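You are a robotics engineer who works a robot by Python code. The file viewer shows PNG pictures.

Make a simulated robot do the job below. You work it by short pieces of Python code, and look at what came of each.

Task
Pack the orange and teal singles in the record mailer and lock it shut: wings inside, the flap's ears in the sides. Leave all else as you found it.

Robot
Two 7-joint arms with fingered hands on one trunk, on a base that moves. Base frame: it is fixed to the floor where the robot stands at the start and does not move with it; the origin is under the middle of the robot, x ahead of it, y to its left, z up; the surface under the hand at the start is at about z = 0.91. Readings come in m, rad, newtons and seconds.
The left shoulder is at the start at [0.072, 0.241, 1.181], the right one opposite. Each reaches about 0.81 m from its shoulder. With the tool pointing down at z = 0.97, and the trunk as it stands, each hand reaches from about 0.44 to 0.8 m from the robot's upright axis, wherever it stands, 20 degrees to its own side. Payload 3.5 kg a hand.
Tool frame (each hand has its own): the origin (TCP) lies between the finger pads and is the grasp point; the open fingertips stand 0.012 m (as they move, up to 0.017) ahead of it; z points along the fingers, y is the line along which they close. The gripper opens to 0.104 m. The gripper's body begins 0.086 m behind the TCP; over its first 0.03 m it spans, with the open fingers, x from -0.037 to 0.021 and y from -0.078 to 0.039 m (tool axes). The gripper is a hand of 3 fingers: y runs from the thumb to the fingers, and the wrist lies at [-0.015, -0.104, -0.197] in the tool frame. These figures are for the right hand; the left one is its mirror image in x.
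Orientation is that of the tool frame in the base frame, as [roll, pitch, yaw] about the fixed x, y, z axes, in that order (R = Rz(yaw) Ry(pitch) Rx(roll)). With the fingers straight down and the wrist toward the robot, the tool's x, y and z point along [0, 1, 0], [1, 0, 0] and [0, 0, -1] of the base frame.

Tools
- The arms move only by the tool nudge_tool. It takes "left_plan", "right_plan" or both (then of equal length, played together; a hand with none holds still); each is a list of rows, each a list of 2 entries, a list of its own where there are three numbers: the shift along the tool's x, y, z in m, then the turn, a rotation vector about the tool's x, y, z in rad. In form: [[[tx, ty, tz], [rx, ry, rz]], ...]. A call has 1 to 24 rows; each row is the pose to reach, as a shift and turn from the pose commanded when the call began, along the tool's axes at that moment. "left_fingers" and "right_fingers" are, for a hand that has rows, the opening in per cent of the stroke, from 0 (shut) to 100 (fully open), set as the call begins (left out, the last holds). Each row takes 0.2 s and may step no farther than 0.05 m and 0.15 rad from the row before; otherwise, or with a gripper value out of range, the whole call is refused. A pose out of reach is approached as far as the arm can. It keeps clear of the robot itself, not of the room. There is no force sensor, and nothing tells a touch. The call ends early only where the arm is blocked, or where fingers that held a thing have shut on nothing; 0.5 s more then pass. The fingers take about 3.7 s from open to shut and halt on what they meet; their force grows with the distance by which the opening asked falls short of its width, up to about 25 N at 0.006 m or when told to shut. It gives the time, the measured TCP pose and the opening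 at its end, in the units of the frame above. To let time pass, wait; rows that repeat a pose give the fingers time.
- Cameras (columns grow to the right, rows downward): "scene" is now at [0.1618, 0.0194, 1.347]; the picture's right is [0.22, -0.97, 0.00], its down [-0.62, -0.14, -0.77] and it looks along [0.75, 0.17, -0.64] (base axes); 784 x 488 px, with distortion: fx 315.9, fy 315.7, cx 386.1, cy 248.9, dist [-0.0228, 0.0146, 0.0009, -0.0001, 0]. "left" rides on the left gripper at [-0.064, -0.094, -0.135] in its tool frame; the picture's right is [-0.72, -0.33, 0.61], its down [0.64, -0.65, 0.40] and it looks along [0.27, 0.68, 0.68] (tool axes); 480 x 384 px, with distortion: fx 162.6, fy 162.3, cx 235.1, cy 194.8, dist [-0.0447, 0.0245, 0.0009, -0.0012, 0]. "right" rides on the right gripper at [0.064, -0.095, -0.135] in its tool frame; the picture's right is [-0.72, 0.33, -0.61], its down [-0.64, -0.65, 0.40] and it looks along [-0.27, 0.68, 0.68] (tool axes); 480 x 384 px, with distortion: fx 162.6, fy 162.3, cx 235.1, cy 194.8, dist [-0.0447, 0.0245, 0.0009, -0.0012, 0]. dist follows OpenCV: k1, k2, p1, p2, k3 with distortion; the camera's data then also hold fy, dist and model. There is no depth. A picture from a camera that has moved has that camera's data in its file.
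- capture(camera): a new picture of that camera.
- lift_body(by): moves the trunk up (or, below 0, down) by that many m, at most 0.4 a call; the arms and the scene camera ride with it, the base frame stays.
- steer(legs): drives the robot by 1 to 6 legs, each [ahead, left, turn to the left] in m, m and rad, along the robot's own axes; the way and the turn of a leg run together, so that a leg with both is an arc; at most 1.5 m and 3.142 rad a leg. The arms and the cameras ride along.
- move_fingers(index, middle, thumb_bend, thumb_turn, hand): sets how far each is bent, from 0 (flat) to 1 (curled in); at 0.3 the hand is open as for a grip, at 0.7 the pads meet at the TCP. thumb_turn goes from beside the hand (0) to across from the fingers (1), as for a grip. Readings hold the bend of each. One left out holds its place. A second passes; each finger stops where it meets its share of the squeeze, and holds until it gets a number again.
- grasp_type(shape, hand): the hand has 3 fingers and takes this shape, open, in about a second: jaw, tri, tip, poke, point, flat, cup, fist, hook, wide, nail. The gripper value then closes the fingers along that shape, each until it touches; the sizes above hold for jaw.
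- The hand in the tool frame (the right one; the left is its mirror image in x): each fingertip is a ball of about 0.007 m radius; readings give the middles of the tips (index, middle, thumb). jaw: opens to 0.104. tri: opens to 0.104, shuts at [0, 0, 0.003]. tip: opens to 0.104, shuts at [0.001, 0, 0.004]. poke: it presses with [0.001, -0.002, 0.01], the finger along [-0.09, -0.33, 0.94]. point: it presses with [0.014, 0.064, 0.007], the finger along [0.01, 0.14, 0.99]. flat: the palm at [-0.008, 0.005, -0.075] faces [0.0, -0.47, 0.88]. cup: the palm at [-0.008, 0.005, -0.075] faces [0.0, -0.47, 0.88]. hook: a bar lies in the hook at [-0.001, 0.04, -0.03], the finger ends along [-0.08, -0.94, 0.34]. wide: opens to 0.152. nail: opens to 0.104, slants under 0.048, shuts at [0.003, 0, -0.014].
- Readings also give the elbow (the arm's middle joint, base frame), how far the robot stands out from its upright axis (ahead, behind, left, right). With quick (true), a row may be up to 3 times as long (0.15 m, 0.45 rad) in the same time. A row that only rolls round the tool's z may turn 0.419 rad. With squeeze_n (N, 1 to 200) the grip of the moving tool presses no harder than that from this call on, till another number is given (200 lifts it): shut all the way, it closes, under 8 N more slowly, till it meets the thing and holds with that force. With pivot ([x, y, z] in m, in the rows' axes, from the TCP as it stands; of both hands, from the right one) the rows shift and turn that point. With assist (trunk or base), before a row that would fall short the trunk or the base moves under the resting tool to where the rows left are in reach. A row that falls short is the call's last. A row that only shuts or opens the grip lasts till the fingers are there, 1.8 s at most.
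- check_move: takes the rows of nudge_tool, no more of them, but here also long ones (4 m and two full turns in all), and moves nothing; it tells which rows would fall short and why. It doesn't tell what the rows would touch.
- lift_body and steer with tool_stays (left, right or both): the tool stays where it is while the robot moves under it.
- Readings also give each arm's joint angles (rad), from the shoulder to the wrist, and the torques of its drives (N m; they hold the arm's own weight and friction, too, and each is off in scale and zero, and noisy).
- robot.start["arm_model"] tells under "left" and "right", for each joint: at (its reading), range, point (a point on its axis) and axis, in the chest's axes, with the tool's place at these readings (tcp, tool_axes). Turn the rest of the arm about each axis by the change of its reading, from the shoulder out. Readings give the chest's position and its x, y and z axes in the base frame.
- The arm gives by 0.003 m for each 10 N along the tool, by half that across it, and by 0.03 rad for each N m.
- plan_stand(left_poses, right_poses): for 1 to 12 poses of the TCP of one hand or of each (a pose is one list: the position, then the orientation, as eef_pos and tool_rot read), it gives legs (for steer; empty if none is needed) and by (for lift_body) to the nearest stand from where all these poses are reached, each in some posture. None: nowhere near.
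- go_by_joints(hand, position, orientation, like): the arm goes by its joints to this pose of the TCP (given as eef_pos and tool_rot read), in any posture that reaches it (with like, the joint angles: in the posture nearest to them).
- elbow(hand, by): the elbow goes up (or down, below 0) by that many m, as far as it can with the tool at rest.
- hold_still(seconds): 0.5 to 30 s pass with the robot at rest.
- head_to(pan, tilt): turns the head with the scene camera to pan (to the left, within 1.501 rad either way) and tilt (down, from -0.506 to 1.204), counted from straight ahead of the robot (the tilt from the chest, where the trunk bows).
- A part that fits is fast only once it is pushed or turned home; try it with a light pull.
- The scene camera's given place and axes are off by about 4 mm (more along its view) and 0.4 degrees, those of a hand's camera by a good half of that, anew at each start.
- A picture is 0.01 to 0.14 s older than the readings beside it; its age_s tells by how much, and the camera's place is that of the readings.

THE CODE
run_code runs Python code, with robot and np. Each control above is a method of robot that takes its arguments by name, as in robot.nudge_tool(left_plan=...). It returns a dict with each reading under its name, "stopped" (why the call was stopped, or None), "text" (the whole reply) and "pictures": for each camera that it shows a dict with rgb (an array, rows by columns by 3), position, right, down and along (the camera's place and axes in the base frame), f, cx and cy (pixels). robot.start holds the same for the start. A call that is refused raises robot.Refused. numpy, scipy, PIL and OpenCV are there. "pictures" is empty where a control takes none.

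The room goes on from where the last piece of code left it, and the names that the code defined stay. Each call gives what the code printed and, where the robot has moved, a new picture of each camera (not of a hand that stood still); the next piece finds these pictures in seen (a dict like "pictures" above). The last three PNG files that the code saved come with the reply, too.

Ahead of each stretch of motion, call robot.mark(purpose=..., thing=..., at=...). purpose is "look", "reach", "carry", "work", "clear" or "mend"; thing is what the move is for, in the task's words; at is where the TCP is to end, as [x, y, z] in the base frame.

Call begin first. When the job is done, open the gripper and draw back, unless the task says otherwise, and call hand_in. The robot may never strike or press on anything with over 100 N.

Request:
begin()

```text
The code runs in /workdir/runs/start0.
clock: 0.0
left_eef_pos: [0.4043, 0.3385, 1.122]
left_tool_rot: [3.14, 0.0, 1.572]
left_width: 0.1037
left_shape: jaw
left_bend: [0.3, 0.3, 0.3, 0.97]
left_fingertips: [[-0.0065, 0.0584, 0.0034], [0.0112, 0.0593, 0.0045], [-0.0004, -0.0599, 0.002]]
left_joint angles: [0.991, 1.079, -0.059, 2.304, 1.295, -2.002, 0.737]
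left_joint torques: [6.98, 5.41, 3.55, -0.82, -0.39, 0.61, -0.03]
left_elbow: [0.1979, 0.5057, 1.106]
right_eef_pos: [0.5143, -0.0634, 1.1325]
right_tool_rot: [3.141, 0.0, 1.571]
right_width: 0.1035
right_shape: jaw
right_bend: [0.3, 0.3, 0.3, 0.97]
right_fingertips: [[0.0058, 0.0578, 0.0025], [-0.0101, 0.0587, 0.0038], [-0.0005, -0.0596, 0.0024]]
right_joint angles: [1.859, 0.403, -1.236, 1.817, -1.998, 1.785, -1.854]
right_joint torques: [12.92, -0.02, 4.27, -0.94, -0.58, -0.15, 0.13]
right_elbow: [0.3556, -0.3323, 1.2307]
trunk travel left (down, up): [-0.278, 0.476]
robot x, y, heading: [0.0017, 0.0004, 0.005]
stands out: [0.589, 0.24, 0.583, 0.398]
chest position: [0.0526, 0.0005, 1.1839]
chest axes: [[0.9893, 0.0, -0.146], [0.0, 1.0, 0.0], [0.146, 0.0, 0.9893]]
head pan, tilt: [0.227, 0.693]
at 0 s; pictures: scene, right, left
```

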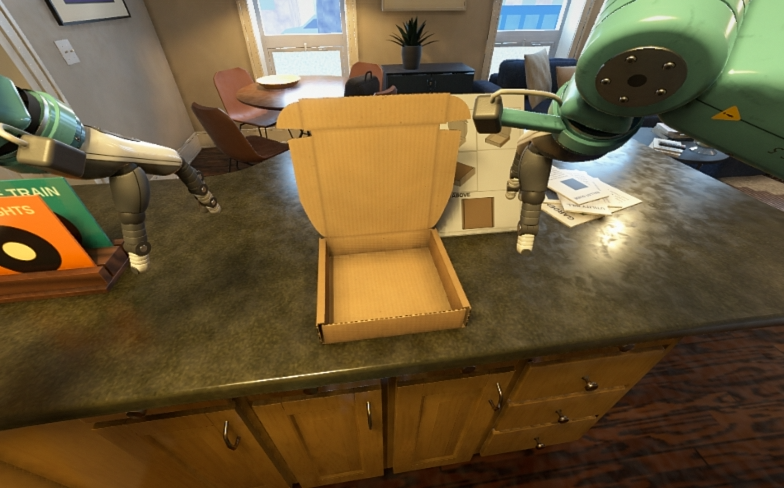

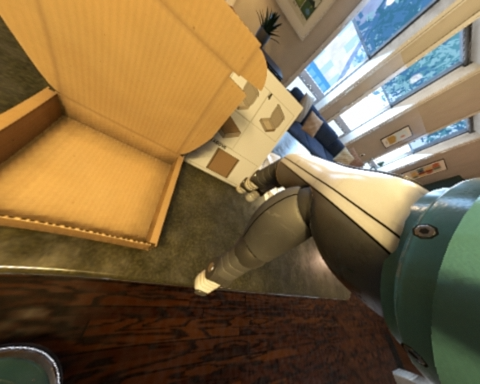

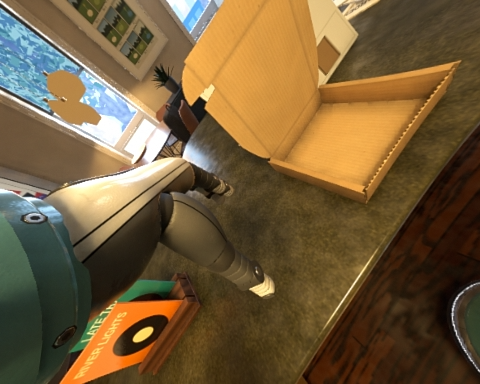

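```python
import cv2, json
from PIL import Image
S=robot.start
print(S.keys())
print(S['arm_model'])
for c,p in S['pictures'].items():
    print(c,{k:v for k,v in p.items() if k!='rgb'})
def zoom(p,box=None,s=3,name='z.png'):
    im=p['rgb'] if isinstance(p,dict) else p
    im=np.asarray(im).astype(np.uint8)
    if box is not None:
        im=im[box[1]:box[3],box[0]:box[2]]
    im=cv2.resize(im,None,fx=s,fy=s,interpolation=cv2.INTER_CUBIC)
    Image.fromarray(im).save(name)
P0=S['pictures']
zoom(P0['scene'],(260,70,560,370),4,'a.png')
zoom(P0['right'],(0,0,360,288),3,'b.png')
zoom(P0['left'],None,3,'c.png')
```

```text
dict_keys(['stopped', 'text', 'clock', 'left_eef_pos', 'left_tool_rot', 'left_width', 'left_shape', 'left_bend', 'left_fingertips', 'left_joint angles', 'left_joint torques', 'left_elbow', 'right_eef_pos', 'right_tool_rot', 'right_width', 'right_shape', 'right_bend', 'right_fingertips', 'right_joint angles', 'right_joint torques', 'right_elbow', 'trunk travel left (down, up)', 'robot x, y, heading', 'stands out', 'chest position', 'chest axes', 'head pan, tilt', 'pictures', 'arm_model'])
{'left': {'at': [0.99065, 1.07809, -0.05917, 2.30383, 1.29521, -2.00277, 0.73705], 'range': [[-1.15192, 2.96706], [-0.40143, 2.56563], [-2.56563, 2.56563], [0.03491, 2.51327], [-2.86234, 2.86234], [-2.00713, 2.00713], [-3.00197, 3.00197]], 'point': [[0.02, 0.1735, 0.0], [0.02, 0.2405, 0.0], [0.0558, 0.3202, -0.0235], [0.1563, 0.5054, -0.055], [0.1916, 0.4693, 0.0238], [0.2246, 0.3538, 0.1701], [0.2638, 0.3538, 0.1315]], 'axis': [[0.0, -1.0, 0.0], [0.5481, 0.0, 0.8364], [-0.3956, -0.881, 0.2593], [0.7032, -0.4722, -0.5315], [-0.1742, 0.6103, -0.7727], [-0.4719, -0.7405, -0.4785], [-0.712, 0.0, 0.7022]], 'slides': [False, False, False, False, False, False, False], 'tcp': [0.3567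, 0.3387, -0.0098], 'tool_axes': [[-0.0001, 1.0, -0.0001], [0.9893, 0.0001, 0.146], [0.146, -0.0001, -0.9893]]}, 'right': {'at': [1.85843, 0.40387, -1.23639, 1.81741, -1.99788, 1.7853, -1.85337], 'range': [[-1.15192, 2.96706], [-0.40143, 2.56563], [-2.56563, 2.56563], [0.03491, 2.51327], [-2.86234, 2.86234], [-2.00713, 2.00713], [-3.00197, 3.00197]], 'point': [[0.02, -0.1735, 0.0], [0.02, -0.2405, 0.0], [0.0998, -0.2761, 0.0236], [0.2935, -0.3341, 0.0908], [0.3234, -0.2553, 0.1316], [0.3309, -0.0777, 0.1966], [0.3701, -0.0777, 0.158]], 'axis': [[0.0, -1.0, 0.0], [0.2837, 0.0, -0.9589], [0.8818, -0.3929, 0.2609], [-0.3917, -0.3017, 0.8692], [0.0396, 0.9383, 0.3436], [-0.6744, 0.2788, -0.6837], [0.7119, 0.0002, -0.7022]], 'slides': [False, False, False, False, False, False, False], 'tcp': [0.463, -0.0626, 0.0167], 'tool_axes': [[-0.0001, 1.0, 0.0002], [0.9893, 0.0001, 0.146], [0.146, 0.0002, -0.9893]]}}
scene {'position': array([0.1618, 0.0194, 1.347 ]), 'right': array([ 0.2249, -0.9744,  0.    ]), 'down': array([-0.6221, -0.1436, -0.7697]), 'along': array([ 0.7499,  0.1731, -0.6385]), 'f': 315.9, 'cx': 386.1, 'cy': 248.9, 'fy': 315.7, 'dist': array([-0.0228,  0.0146,  0.0009, -0.0001,  0.    ]), 'model': 'radial', 'age_s': 0.11}
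right {'position': array([0.4192, 0.002 , 1.2683]), 'right': array([ 0.3249, -0.7199,  0.6133]), 'down': array([-0.6537, -0.6395, -0.4045]), 'along': array([ 0.6835, -0.2695, -0.6785]), 'f': 162.6, 'cx': 235.1, 'cy': 194.8, 'fy': 162.3, 'dist': array([-0.0447,  0.0245,  0.0009, -0.0012,  0.    ]), 'model': 'radial', 'age_s': 0.102}
left {'position': array([0.3089, 0.2739, 1.2575]), 'right': array([-0.3279, -0.719 , -0.6128]), 'down': array([-0.6525,  0.6414, -0.4036]), 'along': array([ 0.6832,  0.2675, -0.6795]), 'f': 162.6, 'cx': 235.1, 'cy': 194.8, 'fy': 162.3, 'dist': array([-0.0447,  0.0245,  0.0009, -0.0012,  0.    ]), 'model': 'radial', 'age_s': 0.128}
at 0 s; pictures: a.png, b.png, c.png
```

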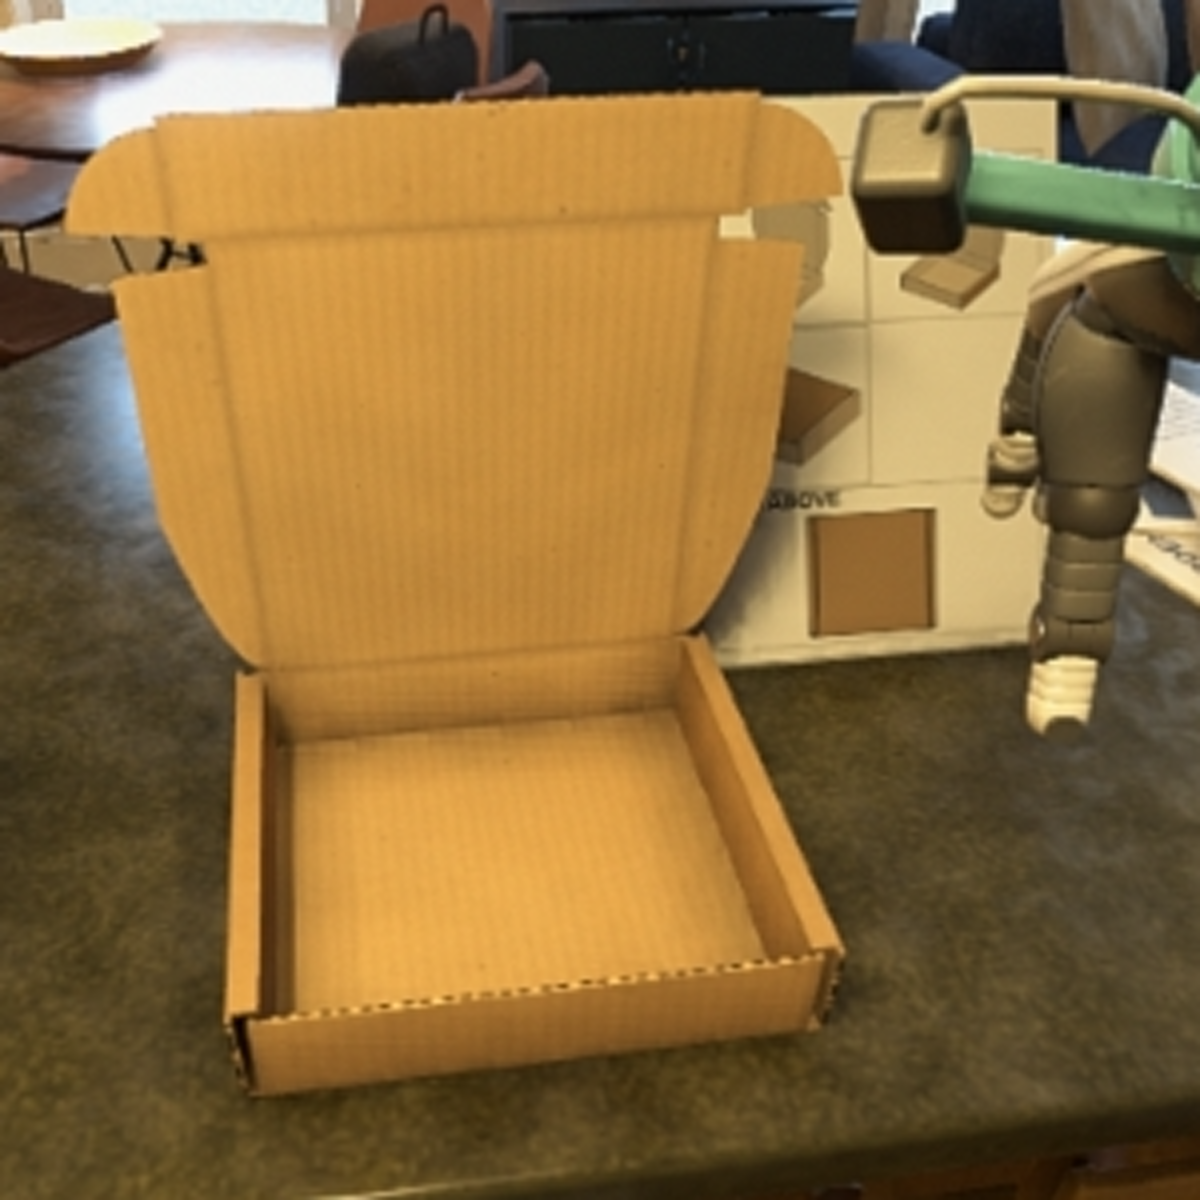

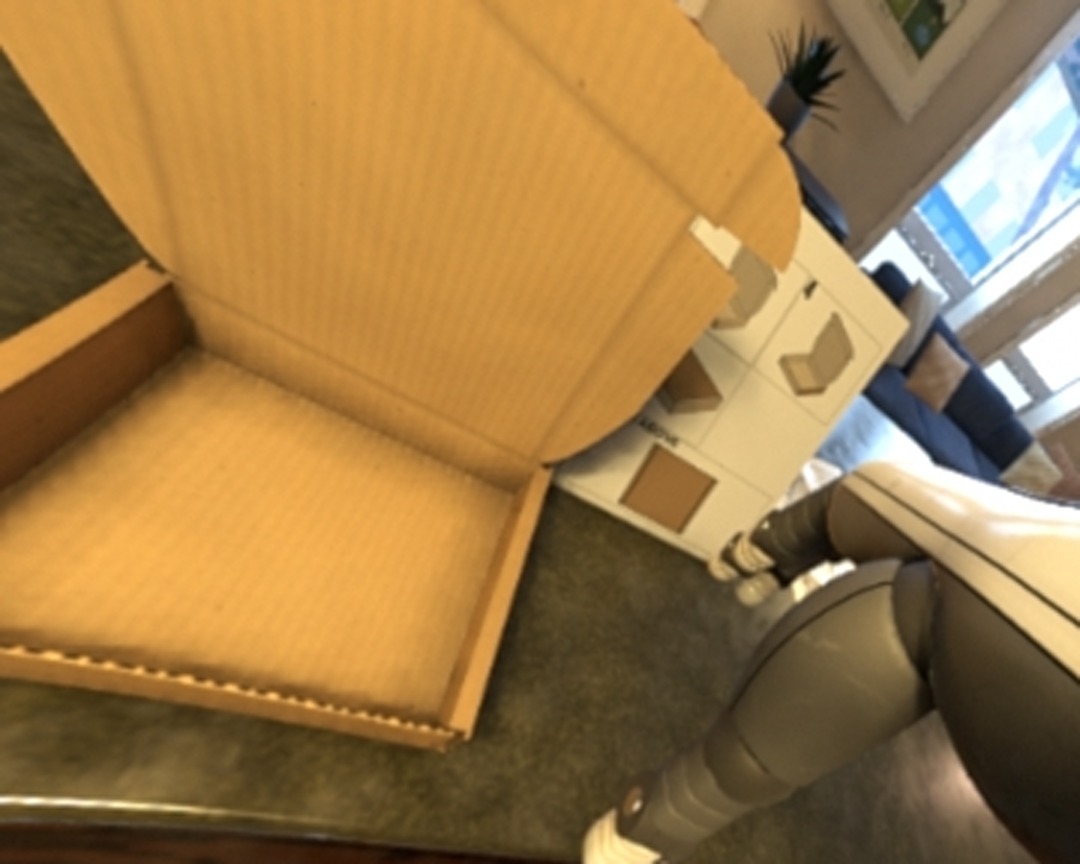

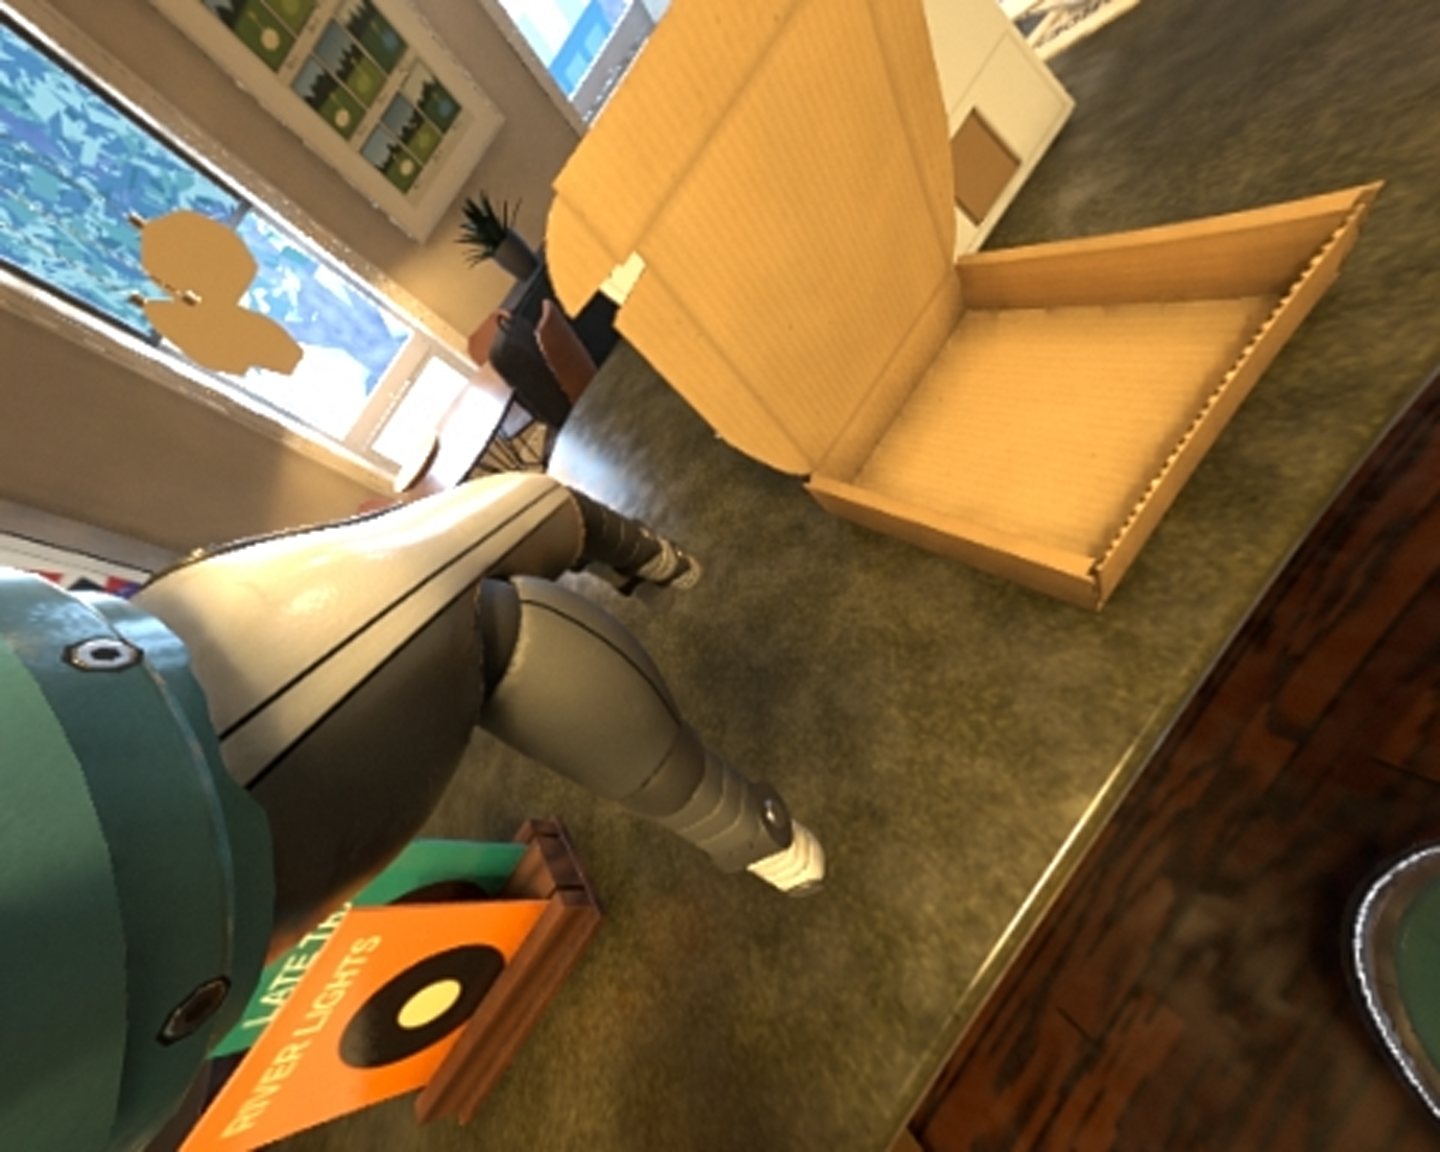

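```python
from scipy.spatial.transform import Rotation as Rot
def Kd(p): return np.array([[p['f'],0,p['cx']],[0,p.get('fy',p['f']),p['cy']],[0,0,1.]]),np.array(p['dist'],float)
def Rc(p): return np.stack([p['right'],p['down'],p['along']],1).astype(float)
def ray(p,uv):
    K,d=Kd(p)
    n=cv2.undistortPointsIter(np.array([[uv]],float),K,d,None,None,(cv2.TERM_CRITERIA_COUNT|cv2.TERM_CRITERIA_EPS,100,1e-9))[0,0]
    v=Rc(p)@np.array([n[0],n[1],1]); return np.array(p['position'],float),v/np.linalg.norm(v)
def onz(p,uv,z):
    o,v=ray(p,uv); return o+v*(z-o[2])/v[2]
def onplane(p,uv,q,n):
    o,v=ray(p,uv); return o+v*np.dot(np.array(q)-o,n)/np.dot(v,n)
def proj(p,X):
    K,d=Kd(p); X=np.atleast_2d(np.array(X,float))
    Xc=(X-p['position'])@Rc(p)
    return cv2.projectPoints(Xc,np.zeros(3),np.zeros(3),K,d)[0][:,0]
def tri(*obs):
    A=np.zeros((3,3));b=np.zeros(3);rs=[]
    for p,uv in obs:
        o,v=ray(p,uv);M=np.eye(3)-np.outer(v,v);A+=M;b+=M@o;rs.append((o,M))
    X=np.linalg.solve(A,b)
    return X,[float(np.round(np.linalg.norm(M@(X-o)),4)) for o,M in rs]
np.set_printoptions(precision=4,suppress=True,linewidth=150)
def zs(u,v,box,s): return (box[0]+(u+.5)/s-.5, box[1]+(v+.5)/s-.5)
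sc=lambda u,v: zs(u,v,(260,70),4)
z3=lambda u,v: zs(u,v,(0,0),3)
s0,r0,l0=P0['scene'],P0['right'],P0['left']
pts={
'FR top outer':[(s0,sc(844,950)),(r0,z3(470,738)),(l0,z3(1383,183))],
'FL top outer':[(s0,sc(226,1018)),(l0,z3(1090,577))],
'FL bottom':[(s0,sc(250,1097)),(l0,z3(1100,610))],
'BL top outer':[(s0,sc(238,675)),(r0,z3(145,261)),(l0,z3(805,485))],
'BR top outer':[(s0,sc(705,636)),(r0,z3(552,468))],
'BL floor':[(s0,sc(283,745)),(r0,z3(196,345))],
'BR floor':[(s0,sc(675,708)),(r0,z3(516,492)),(l0,z3(967,310))],
'lid TL':[(s0,sc(203,240)),(l0,z3(637,251))],
'lid TR':[(s0,sc(720,215)),(r0,z3(699,215))],
'wing L tip':[(s0,sc(111,282)),(l0,z3(615,325))],
'wing R tip':[(s0,sc(805,243)),(r0,z3(738,285))],
'flap TL':[(s0,sc(155,117)),(l0,z3(553,183))],
'flap TR':[(s0,sc(758,92)),(r0,z3(783,135))],
'ear L tip':[(s0,sc(64,233)),(l0,z3(573,318))],
'ear R tip':[(s0,sc(843,195)),(r0,z3(783,271))],
}
for k,o in pts.items(): print(k,*tri(*o))
robot.mark(purpose="look",thing="orange and teal singles",at=list(S['left_eef_pos']))
r=robot.head_to(pan=0.85,tilt=0.6)
print(r['text'])
```

```text
FR top outer [ 0.5063 -0.0347  0.9584] [0.0031, 0.0037, 0.0029]
FL top outer [0.423  0.1892 0.9546] [0.0019, 0.0019]
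FL bottom [0.4225 0.1868 0.9037] [0.0023, 0.0023]
BL top outer [0.6225 0.2685 0.9594] [0.0049, 0.0055, 0.0018]
BR top outer [0.7159 0.0434 0.954 ] [0.0052, 0.0052]
BL floor [0.6233 0.2489 0.9179] [0.0056, 0.0056]
BR floor [0.7025 0.0541 0.9125] [0.0048, 0.0068, 0.003]
lid TL [0.632  0.2527 1.1728] [0.0005, 0.0005]
lid TR [0.6596 0.0503 1.1904] [0.0022, 0.0022]
wing L tip [0.6187 0.2894 1.1587] [0.0015, 0.0015]
wing R tip [0.6317 0.0177 1.1923] [0.0027, 0.0027]
flap TL [0.6269 0.2627 1.2216] [0.0022, 0.0022]
flap TR [0.6572 0.041  1.2333] [0.0007, 0.0007]
ear L tip [0.6133 0.3027 1.1795] [0.0017, 0.0017]
ear R tip [0.5832 0.0076 1.2228] [0.0014, 0.0014]
clock: 1.4
left_eef_pos: [0.4043, 0.3385, 1.122]
left_tool_rot: [3.14, 0.0, 1.572]
left_width: 0.1037
left_shape: jaw
left_bend: [0.3, 0.3, 0.3, 0.97]
left_fingertips: [[-0.0065, 0.0584, 0.0034], [0.0112, 0.0593, 0.0045], [-0.0004, -0.0599, 0.002]]
left_joint angles: [0.991, 1.079, -0.059, 2.304, 1.295, -2.002, 0.737]
left_joint torques: [6.83, 5.3, 3.78, -0.71, -0.38, 0.56, -0.04]
left_elbow: [0.1979, 0.5057, 1.106]
right_eef_pos: [0.5143, -0.0634, 1.1325]
right_tool_rot: [3.141, 0.0, 1.571]
right_width: 0.1035
right_shape: jaw
right_bend: [0.3, 0.3, 0.3, 0.97]
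right_fingertips: [[0.0058, 0.0578, 0.0025], [-0.0101, 0.0587, 0.0038], [-0.0005, -0.0596, 0.0024]]
right_joint angles: [1.859, 0.403, -1.236, 1.817, -1.998, 1.785, -1.854]
right_joint torques: [12.86, -0.03, 5.05, -0.72, -0.55, -0.18, 0.14]
right_elbow: [0.3556, -0.3323, 1.2307]
trunk travel left (down, up): [-0.278, 0.476]
robot x, y, heading: [0.0017, 0.0004, 0.005]
stands out: [0.589, 0.24, 0.583, 0.398]
chest position: [0.0526, 0.0005, 1.1839]
chest axes: [[0.9893, 0.0, -0.146], [0.0, 1.0, 0.0], [0.146, 0.0, 0.9893]]
head pan, tilt: [0.848, 0.6]
at 1 s; pictures: scene
```

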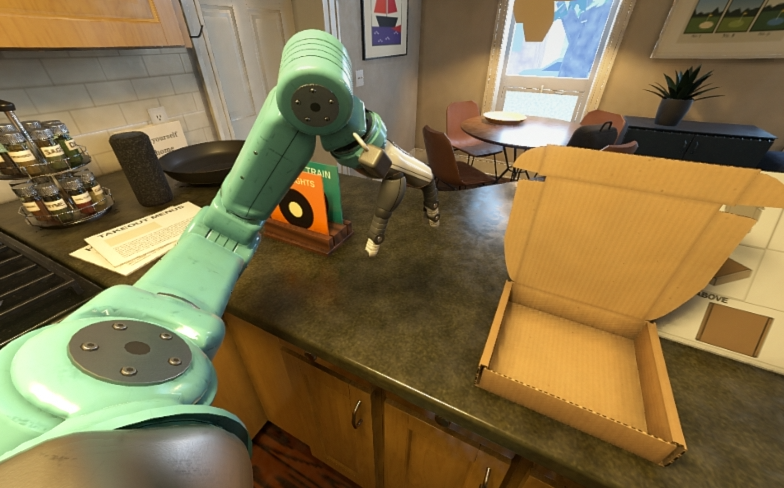

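```python
s1=seen['scene']
print({k:v for k,v in s1.items() if k!='rgb'})
def avg(cam,n=6):
    ps=[robot.capture(camera=cam)['pictures'][cam] for _ in range(n)]
    p=dict(ps[-1]); p['rgb']=np.mean([q['rgb'].astype(float) for q in ps],0).round().astype(np.uint8); return p
zoom(s1,(240,140,380,270),8,'a.png')
zoom(s0,(0,160,150,320),7,'b.png')
zoom(l0,(40,250,220,384),7,'c.png')
```

```text
{'position': array([0.137 , 0.0671, 1.355 ]), 'right': array([ 0.7499, -0.6616,  0.    ]), 'down': array([-0.3741, -0.4241, -0.8247]), 'along': array([ 0.5456,  0.6185, -0.5655]), 'f': 315.9, 'cx': 386.1, 'cy': 248.9, 'fy': 315.7, 'dist': array([-0.0228,  0.0146,  0.0009, -0.0001,  0.    ]), 'model': 'radial', 'age_s': 0.103}
at 1 s; pictures: a.png, b.png, c.png
```

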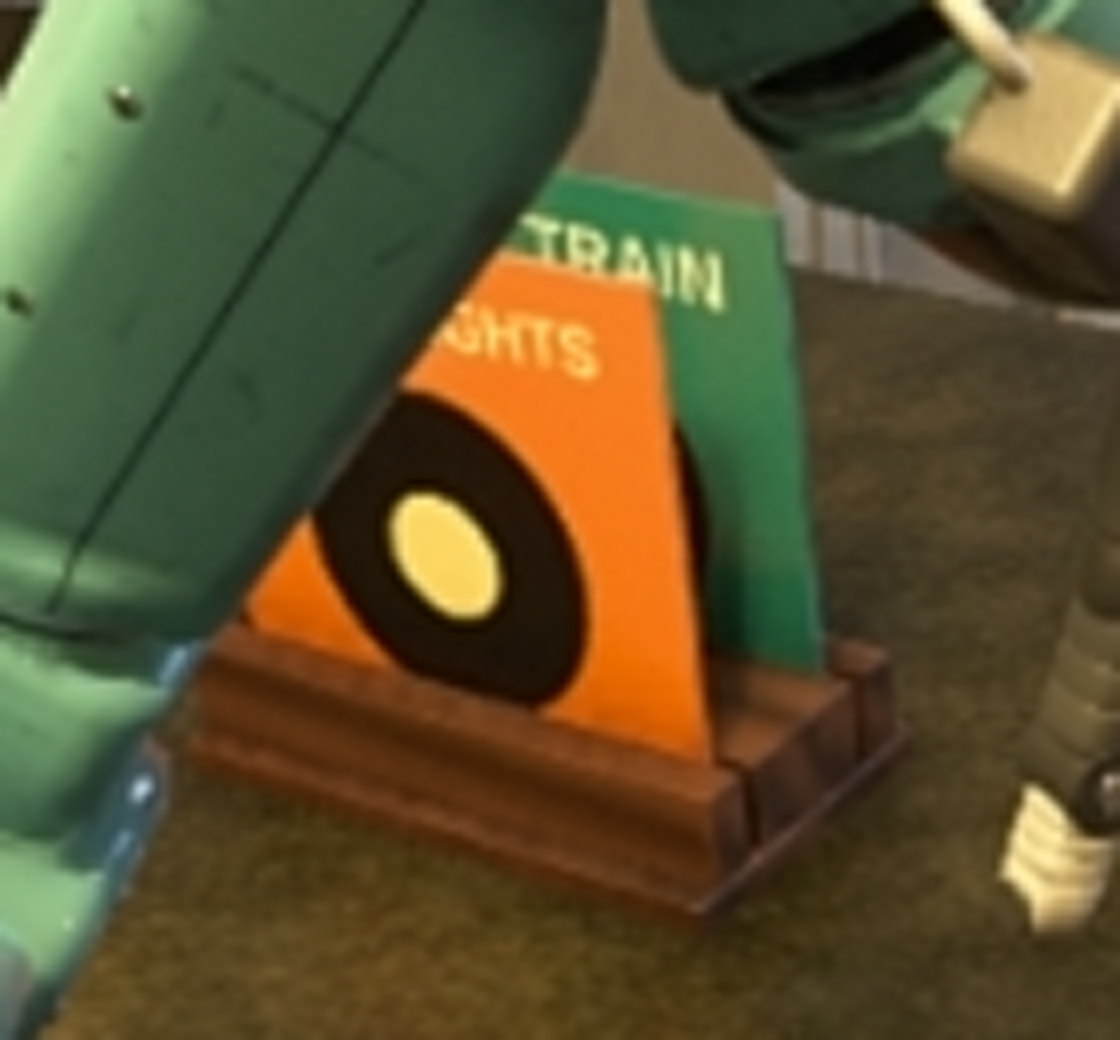

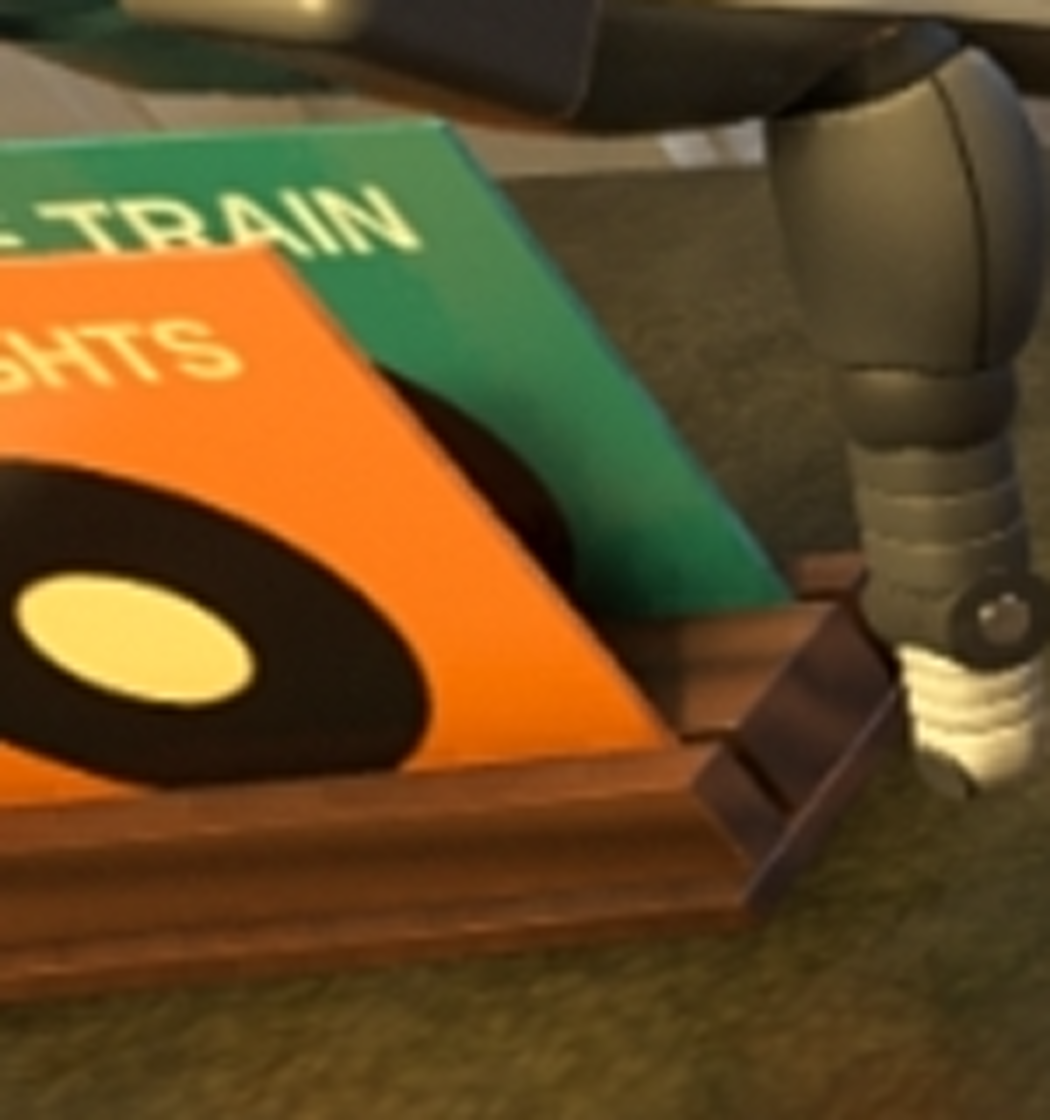

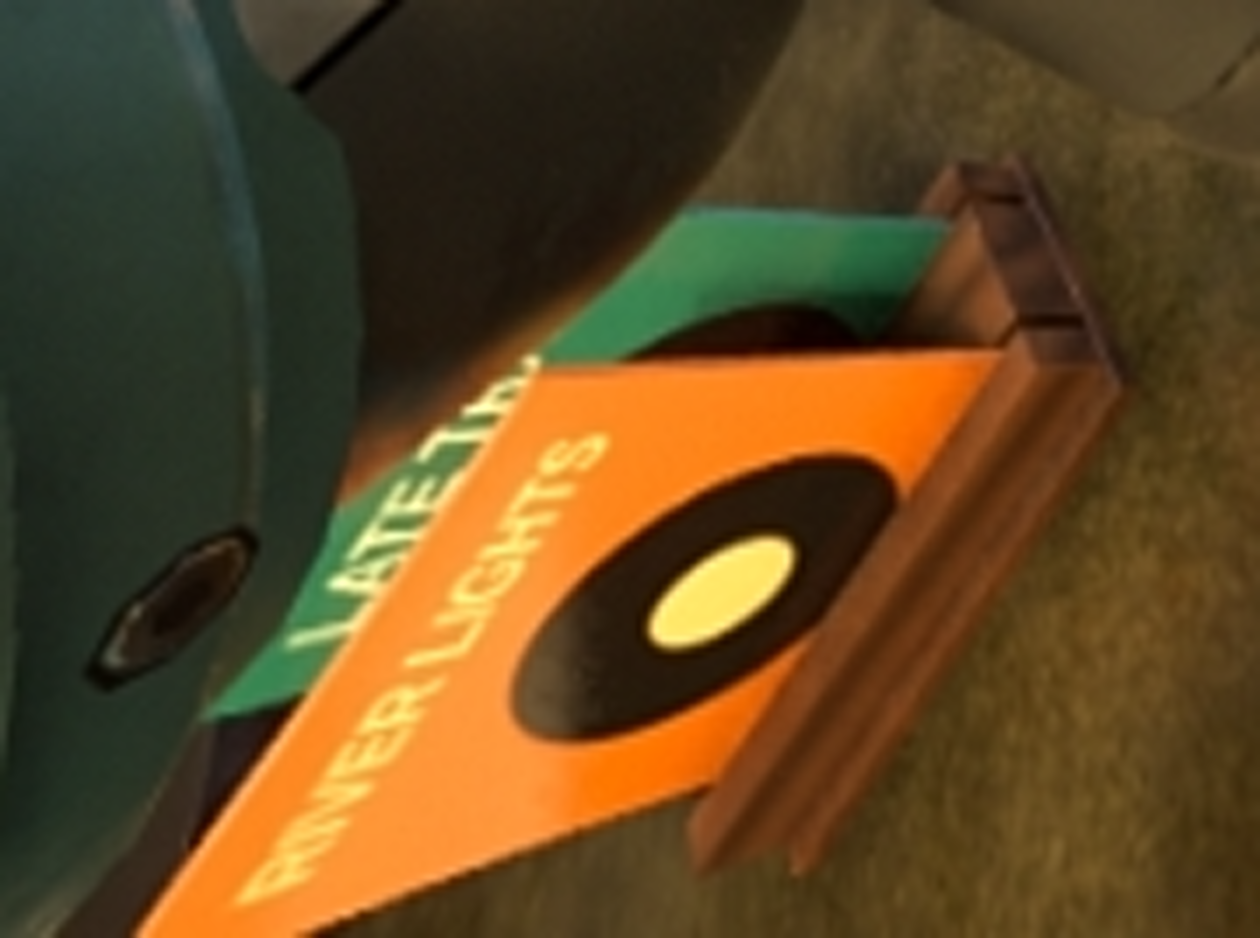

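```python
A=lambda u,v: zs(u,v,(240,140),8)
B=lambda u,v: zs(u,v,(0,160),7)
C=lambda u,v: zs(u,v,(40,250),7)
rp={
'orange TR':[(s1,A(652,281)),(s0,B(273,247)),(l0,C(537,366))],
'teal TR':[(s1,A(778,212)),(s0,B(445,120)),(l0,C(680,207))],
'orange R slot':[(s1,A(714,766)),(s0,B(678,745)),(l0,C(1005,349))],
'teal R slot':[(s1,A(824,673)),(s0,B(795,601)),(l0,C(950,221))],
'orange label':[(s1,A(445,555)),(s0,B(135,637)),(l0,C(721,593))],
'rack FR base':[(s1,A(703,910)),(s0,B(748,900)),(l0,C(1120,382))],
'rack BR base':[(s1,A(908,733)),(l0,C(1015,157))],
'orange L slot':[(s1,A(247,623)),(l0,C(713,785))],
'rack FR top':[(s1,A(712,808)),(s0,B(692,785)),(l0,C(1035,363))],
}
for k,o in rp.items(): print(k,*tri(*o))
print(onz(s1,A(703,920),.91),onz(s0,B(748,920),.91),onz(l0,C(1128,385),.91),onz(l0,C(805,878),.91))
print(onz(l0,C(140,935),1.10),onz(l0,C(537,366),1.10),onz(s0,B(273,247),1.10),onz(s0,B(0,262),1.10))
print('table edge',[onz(s0,uv,.91) for uv in [(100,407),(300,376),(500,349),(700,322)]])
zoom(s1,(460,130,784,488),3.5,'a.png')
```

```text
orange TR [0.4494 0.6248 1.1122] [0.0007, 0.0045, 0.0039]
teal TR [0.3969 0.458  1.1796] [0.0141, 0.0045, 0.0122]
orange R slot [0.4599 0.647  0.9502] [0.0028, 0.0028, 0.0048]
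teal R slot [0.5238 0.6821 0.9429] [0.003, 0.0027, 0.0048]
orange label [0.4181 0.7141 1.0111] [0.0017, 0.0041, 0.0056]
rack FR base [0.4419 0.6322 0.9123] [0.0029, 0.0036, 0.0053]
rack BR base [0.5395 0.659  0.9264] [0.0035, 0.0035]
orange L slot [0.3852 0.7979 0.967 ] [0.0022, 0.0022]
rack FR top [0.4521 0.6382 0.9439] [0.0035, 0.0026, 0.0058]
[0.4434 0.6299 0.91  ] [0.4364 0.6228 0.91  ] [0.4376 0.6366 0.91  ] [0.3579 0.8389 0.91  ]
[0.4026 0.8275 1.1   ] [0.4645 0.6655 1.1   ] [0.4596 0.6434 1.1   ] [0.4412 0.6916 1.1   ]
table edge [array([0.2606, 0.4408, 0.91  ]), array([0.363 , 0.1951, 0.91  ]), array([ 0.4751, -0.0921,  0.91  ]), array([ 0.6059, -0.4276,  0.91  ])]
at 1 s; pictures: a.png
```

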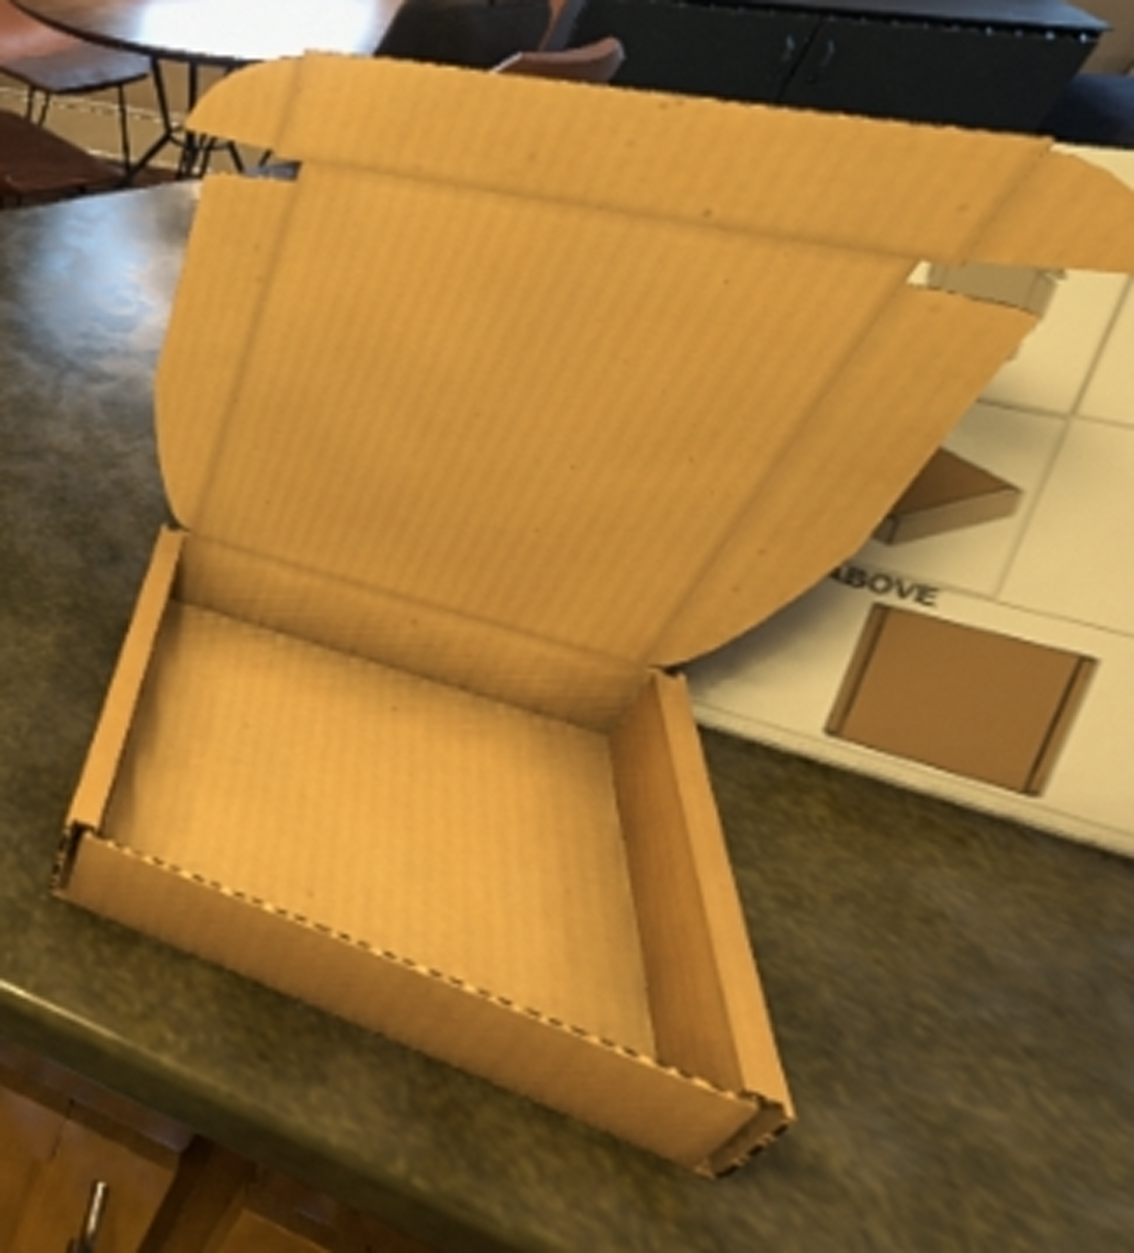

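```python
def tiles(items,half=14,s=12,cols=4,name='t.png',marks=None):
    # items: (picture,(u,v),label); ticks give the picture's pixel coordinates
    T=[]
    for it in items:
        p,(u,v),lab=it[:3]
        u=int(round(u));v=int(round(v))
        im=cv2.copyMakeBorder(np.asarray(p['rgb']).astype(np.uint8),200,200,200,200,cv2.BORDER_CONSTANT)
        c=im[v+200-half:v+200+half+1,u+200-half:u+200+half+1]
        c=cv2.resize(c,None,fx=s,fy=s,interpolation=cv2.INTER_CUBIC).copy()
        st=5 if half<22 else 10
        for k in range(-half,half+1):
            q=int((k+half+.5)*s)
            if (u+k)%st==0:
                cv2.line(c,(q,0),(q,8),(0,255,255),1);cv2.putText(c,str(u+k),(q-13,20),0,.4,(0,255,255),1)
                for j in range(-half,half+1):
                    if (v+j)%st==0: cv2.circle(c,(q,int((j+half+.5)*s)),1,(0,255,255),-1)
            if (v+k)%st==0:
                cv2.line(c,(0,q),(8,q),(0,255,255),1);cv2.putText(c,str(v+k),(9,q+4),0,.4,(0,255,255),1)
        if len(it)>3:
            for m in np.atleast_2d(it[3]):
                cv2.drawMarker(c,(int((m[0]-u+half+.5)*s),int((m[1]-v+half+.5)*s)),(255,0,255),cv2.MARKER_CROSS,9,1)
        cv2.putText(c,lab,(30,c.shape[0]-8),0,.5,(255,255,255),1)
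        T.append(cv2.copyMakeBorder(c,1,1,1,1,cv2.BORDER_CONSTANT,value=(255,255,255)))
    while len(T)%cols: T.append(np.zeros_like(T[0]))
    Image.fromarray(np.vstack([np.hstack(T[i:i+cols]) for i in range(0,len(T),cols)])).save(name)
tiles([(s0,(320,333),'s0 FL'),(s0,(467,317),'s0 FR'),(s0,(325,246),'s0 BL'),(s0,(432,237),'s0 BR'),
(s1,(481,376),'s1 FL'),(s1,(674,454),'s1 FR'),(s1,(510,290),'s1 BL'),(s1,(645,329),'s1 BR'),
(l0,(365,195),'l0 FL'),(l0,(452,70),'l0 FR'),(l0,(273,163),'l0 BL'),(l0,(321,95),'l0 BR'),
(r0,(152,244),'r0 FR'),(r0,(55,100),'r0 BL'),(r0,(179,158),'r0 BR')],name='a.png')
zoom(s1,(330,100,460,270),7,'b.png')
zoom(s0,(0,60,240,290),5,'c.png')
```

```text
at 1 s; pictures: a.png, b.png, c.png
```

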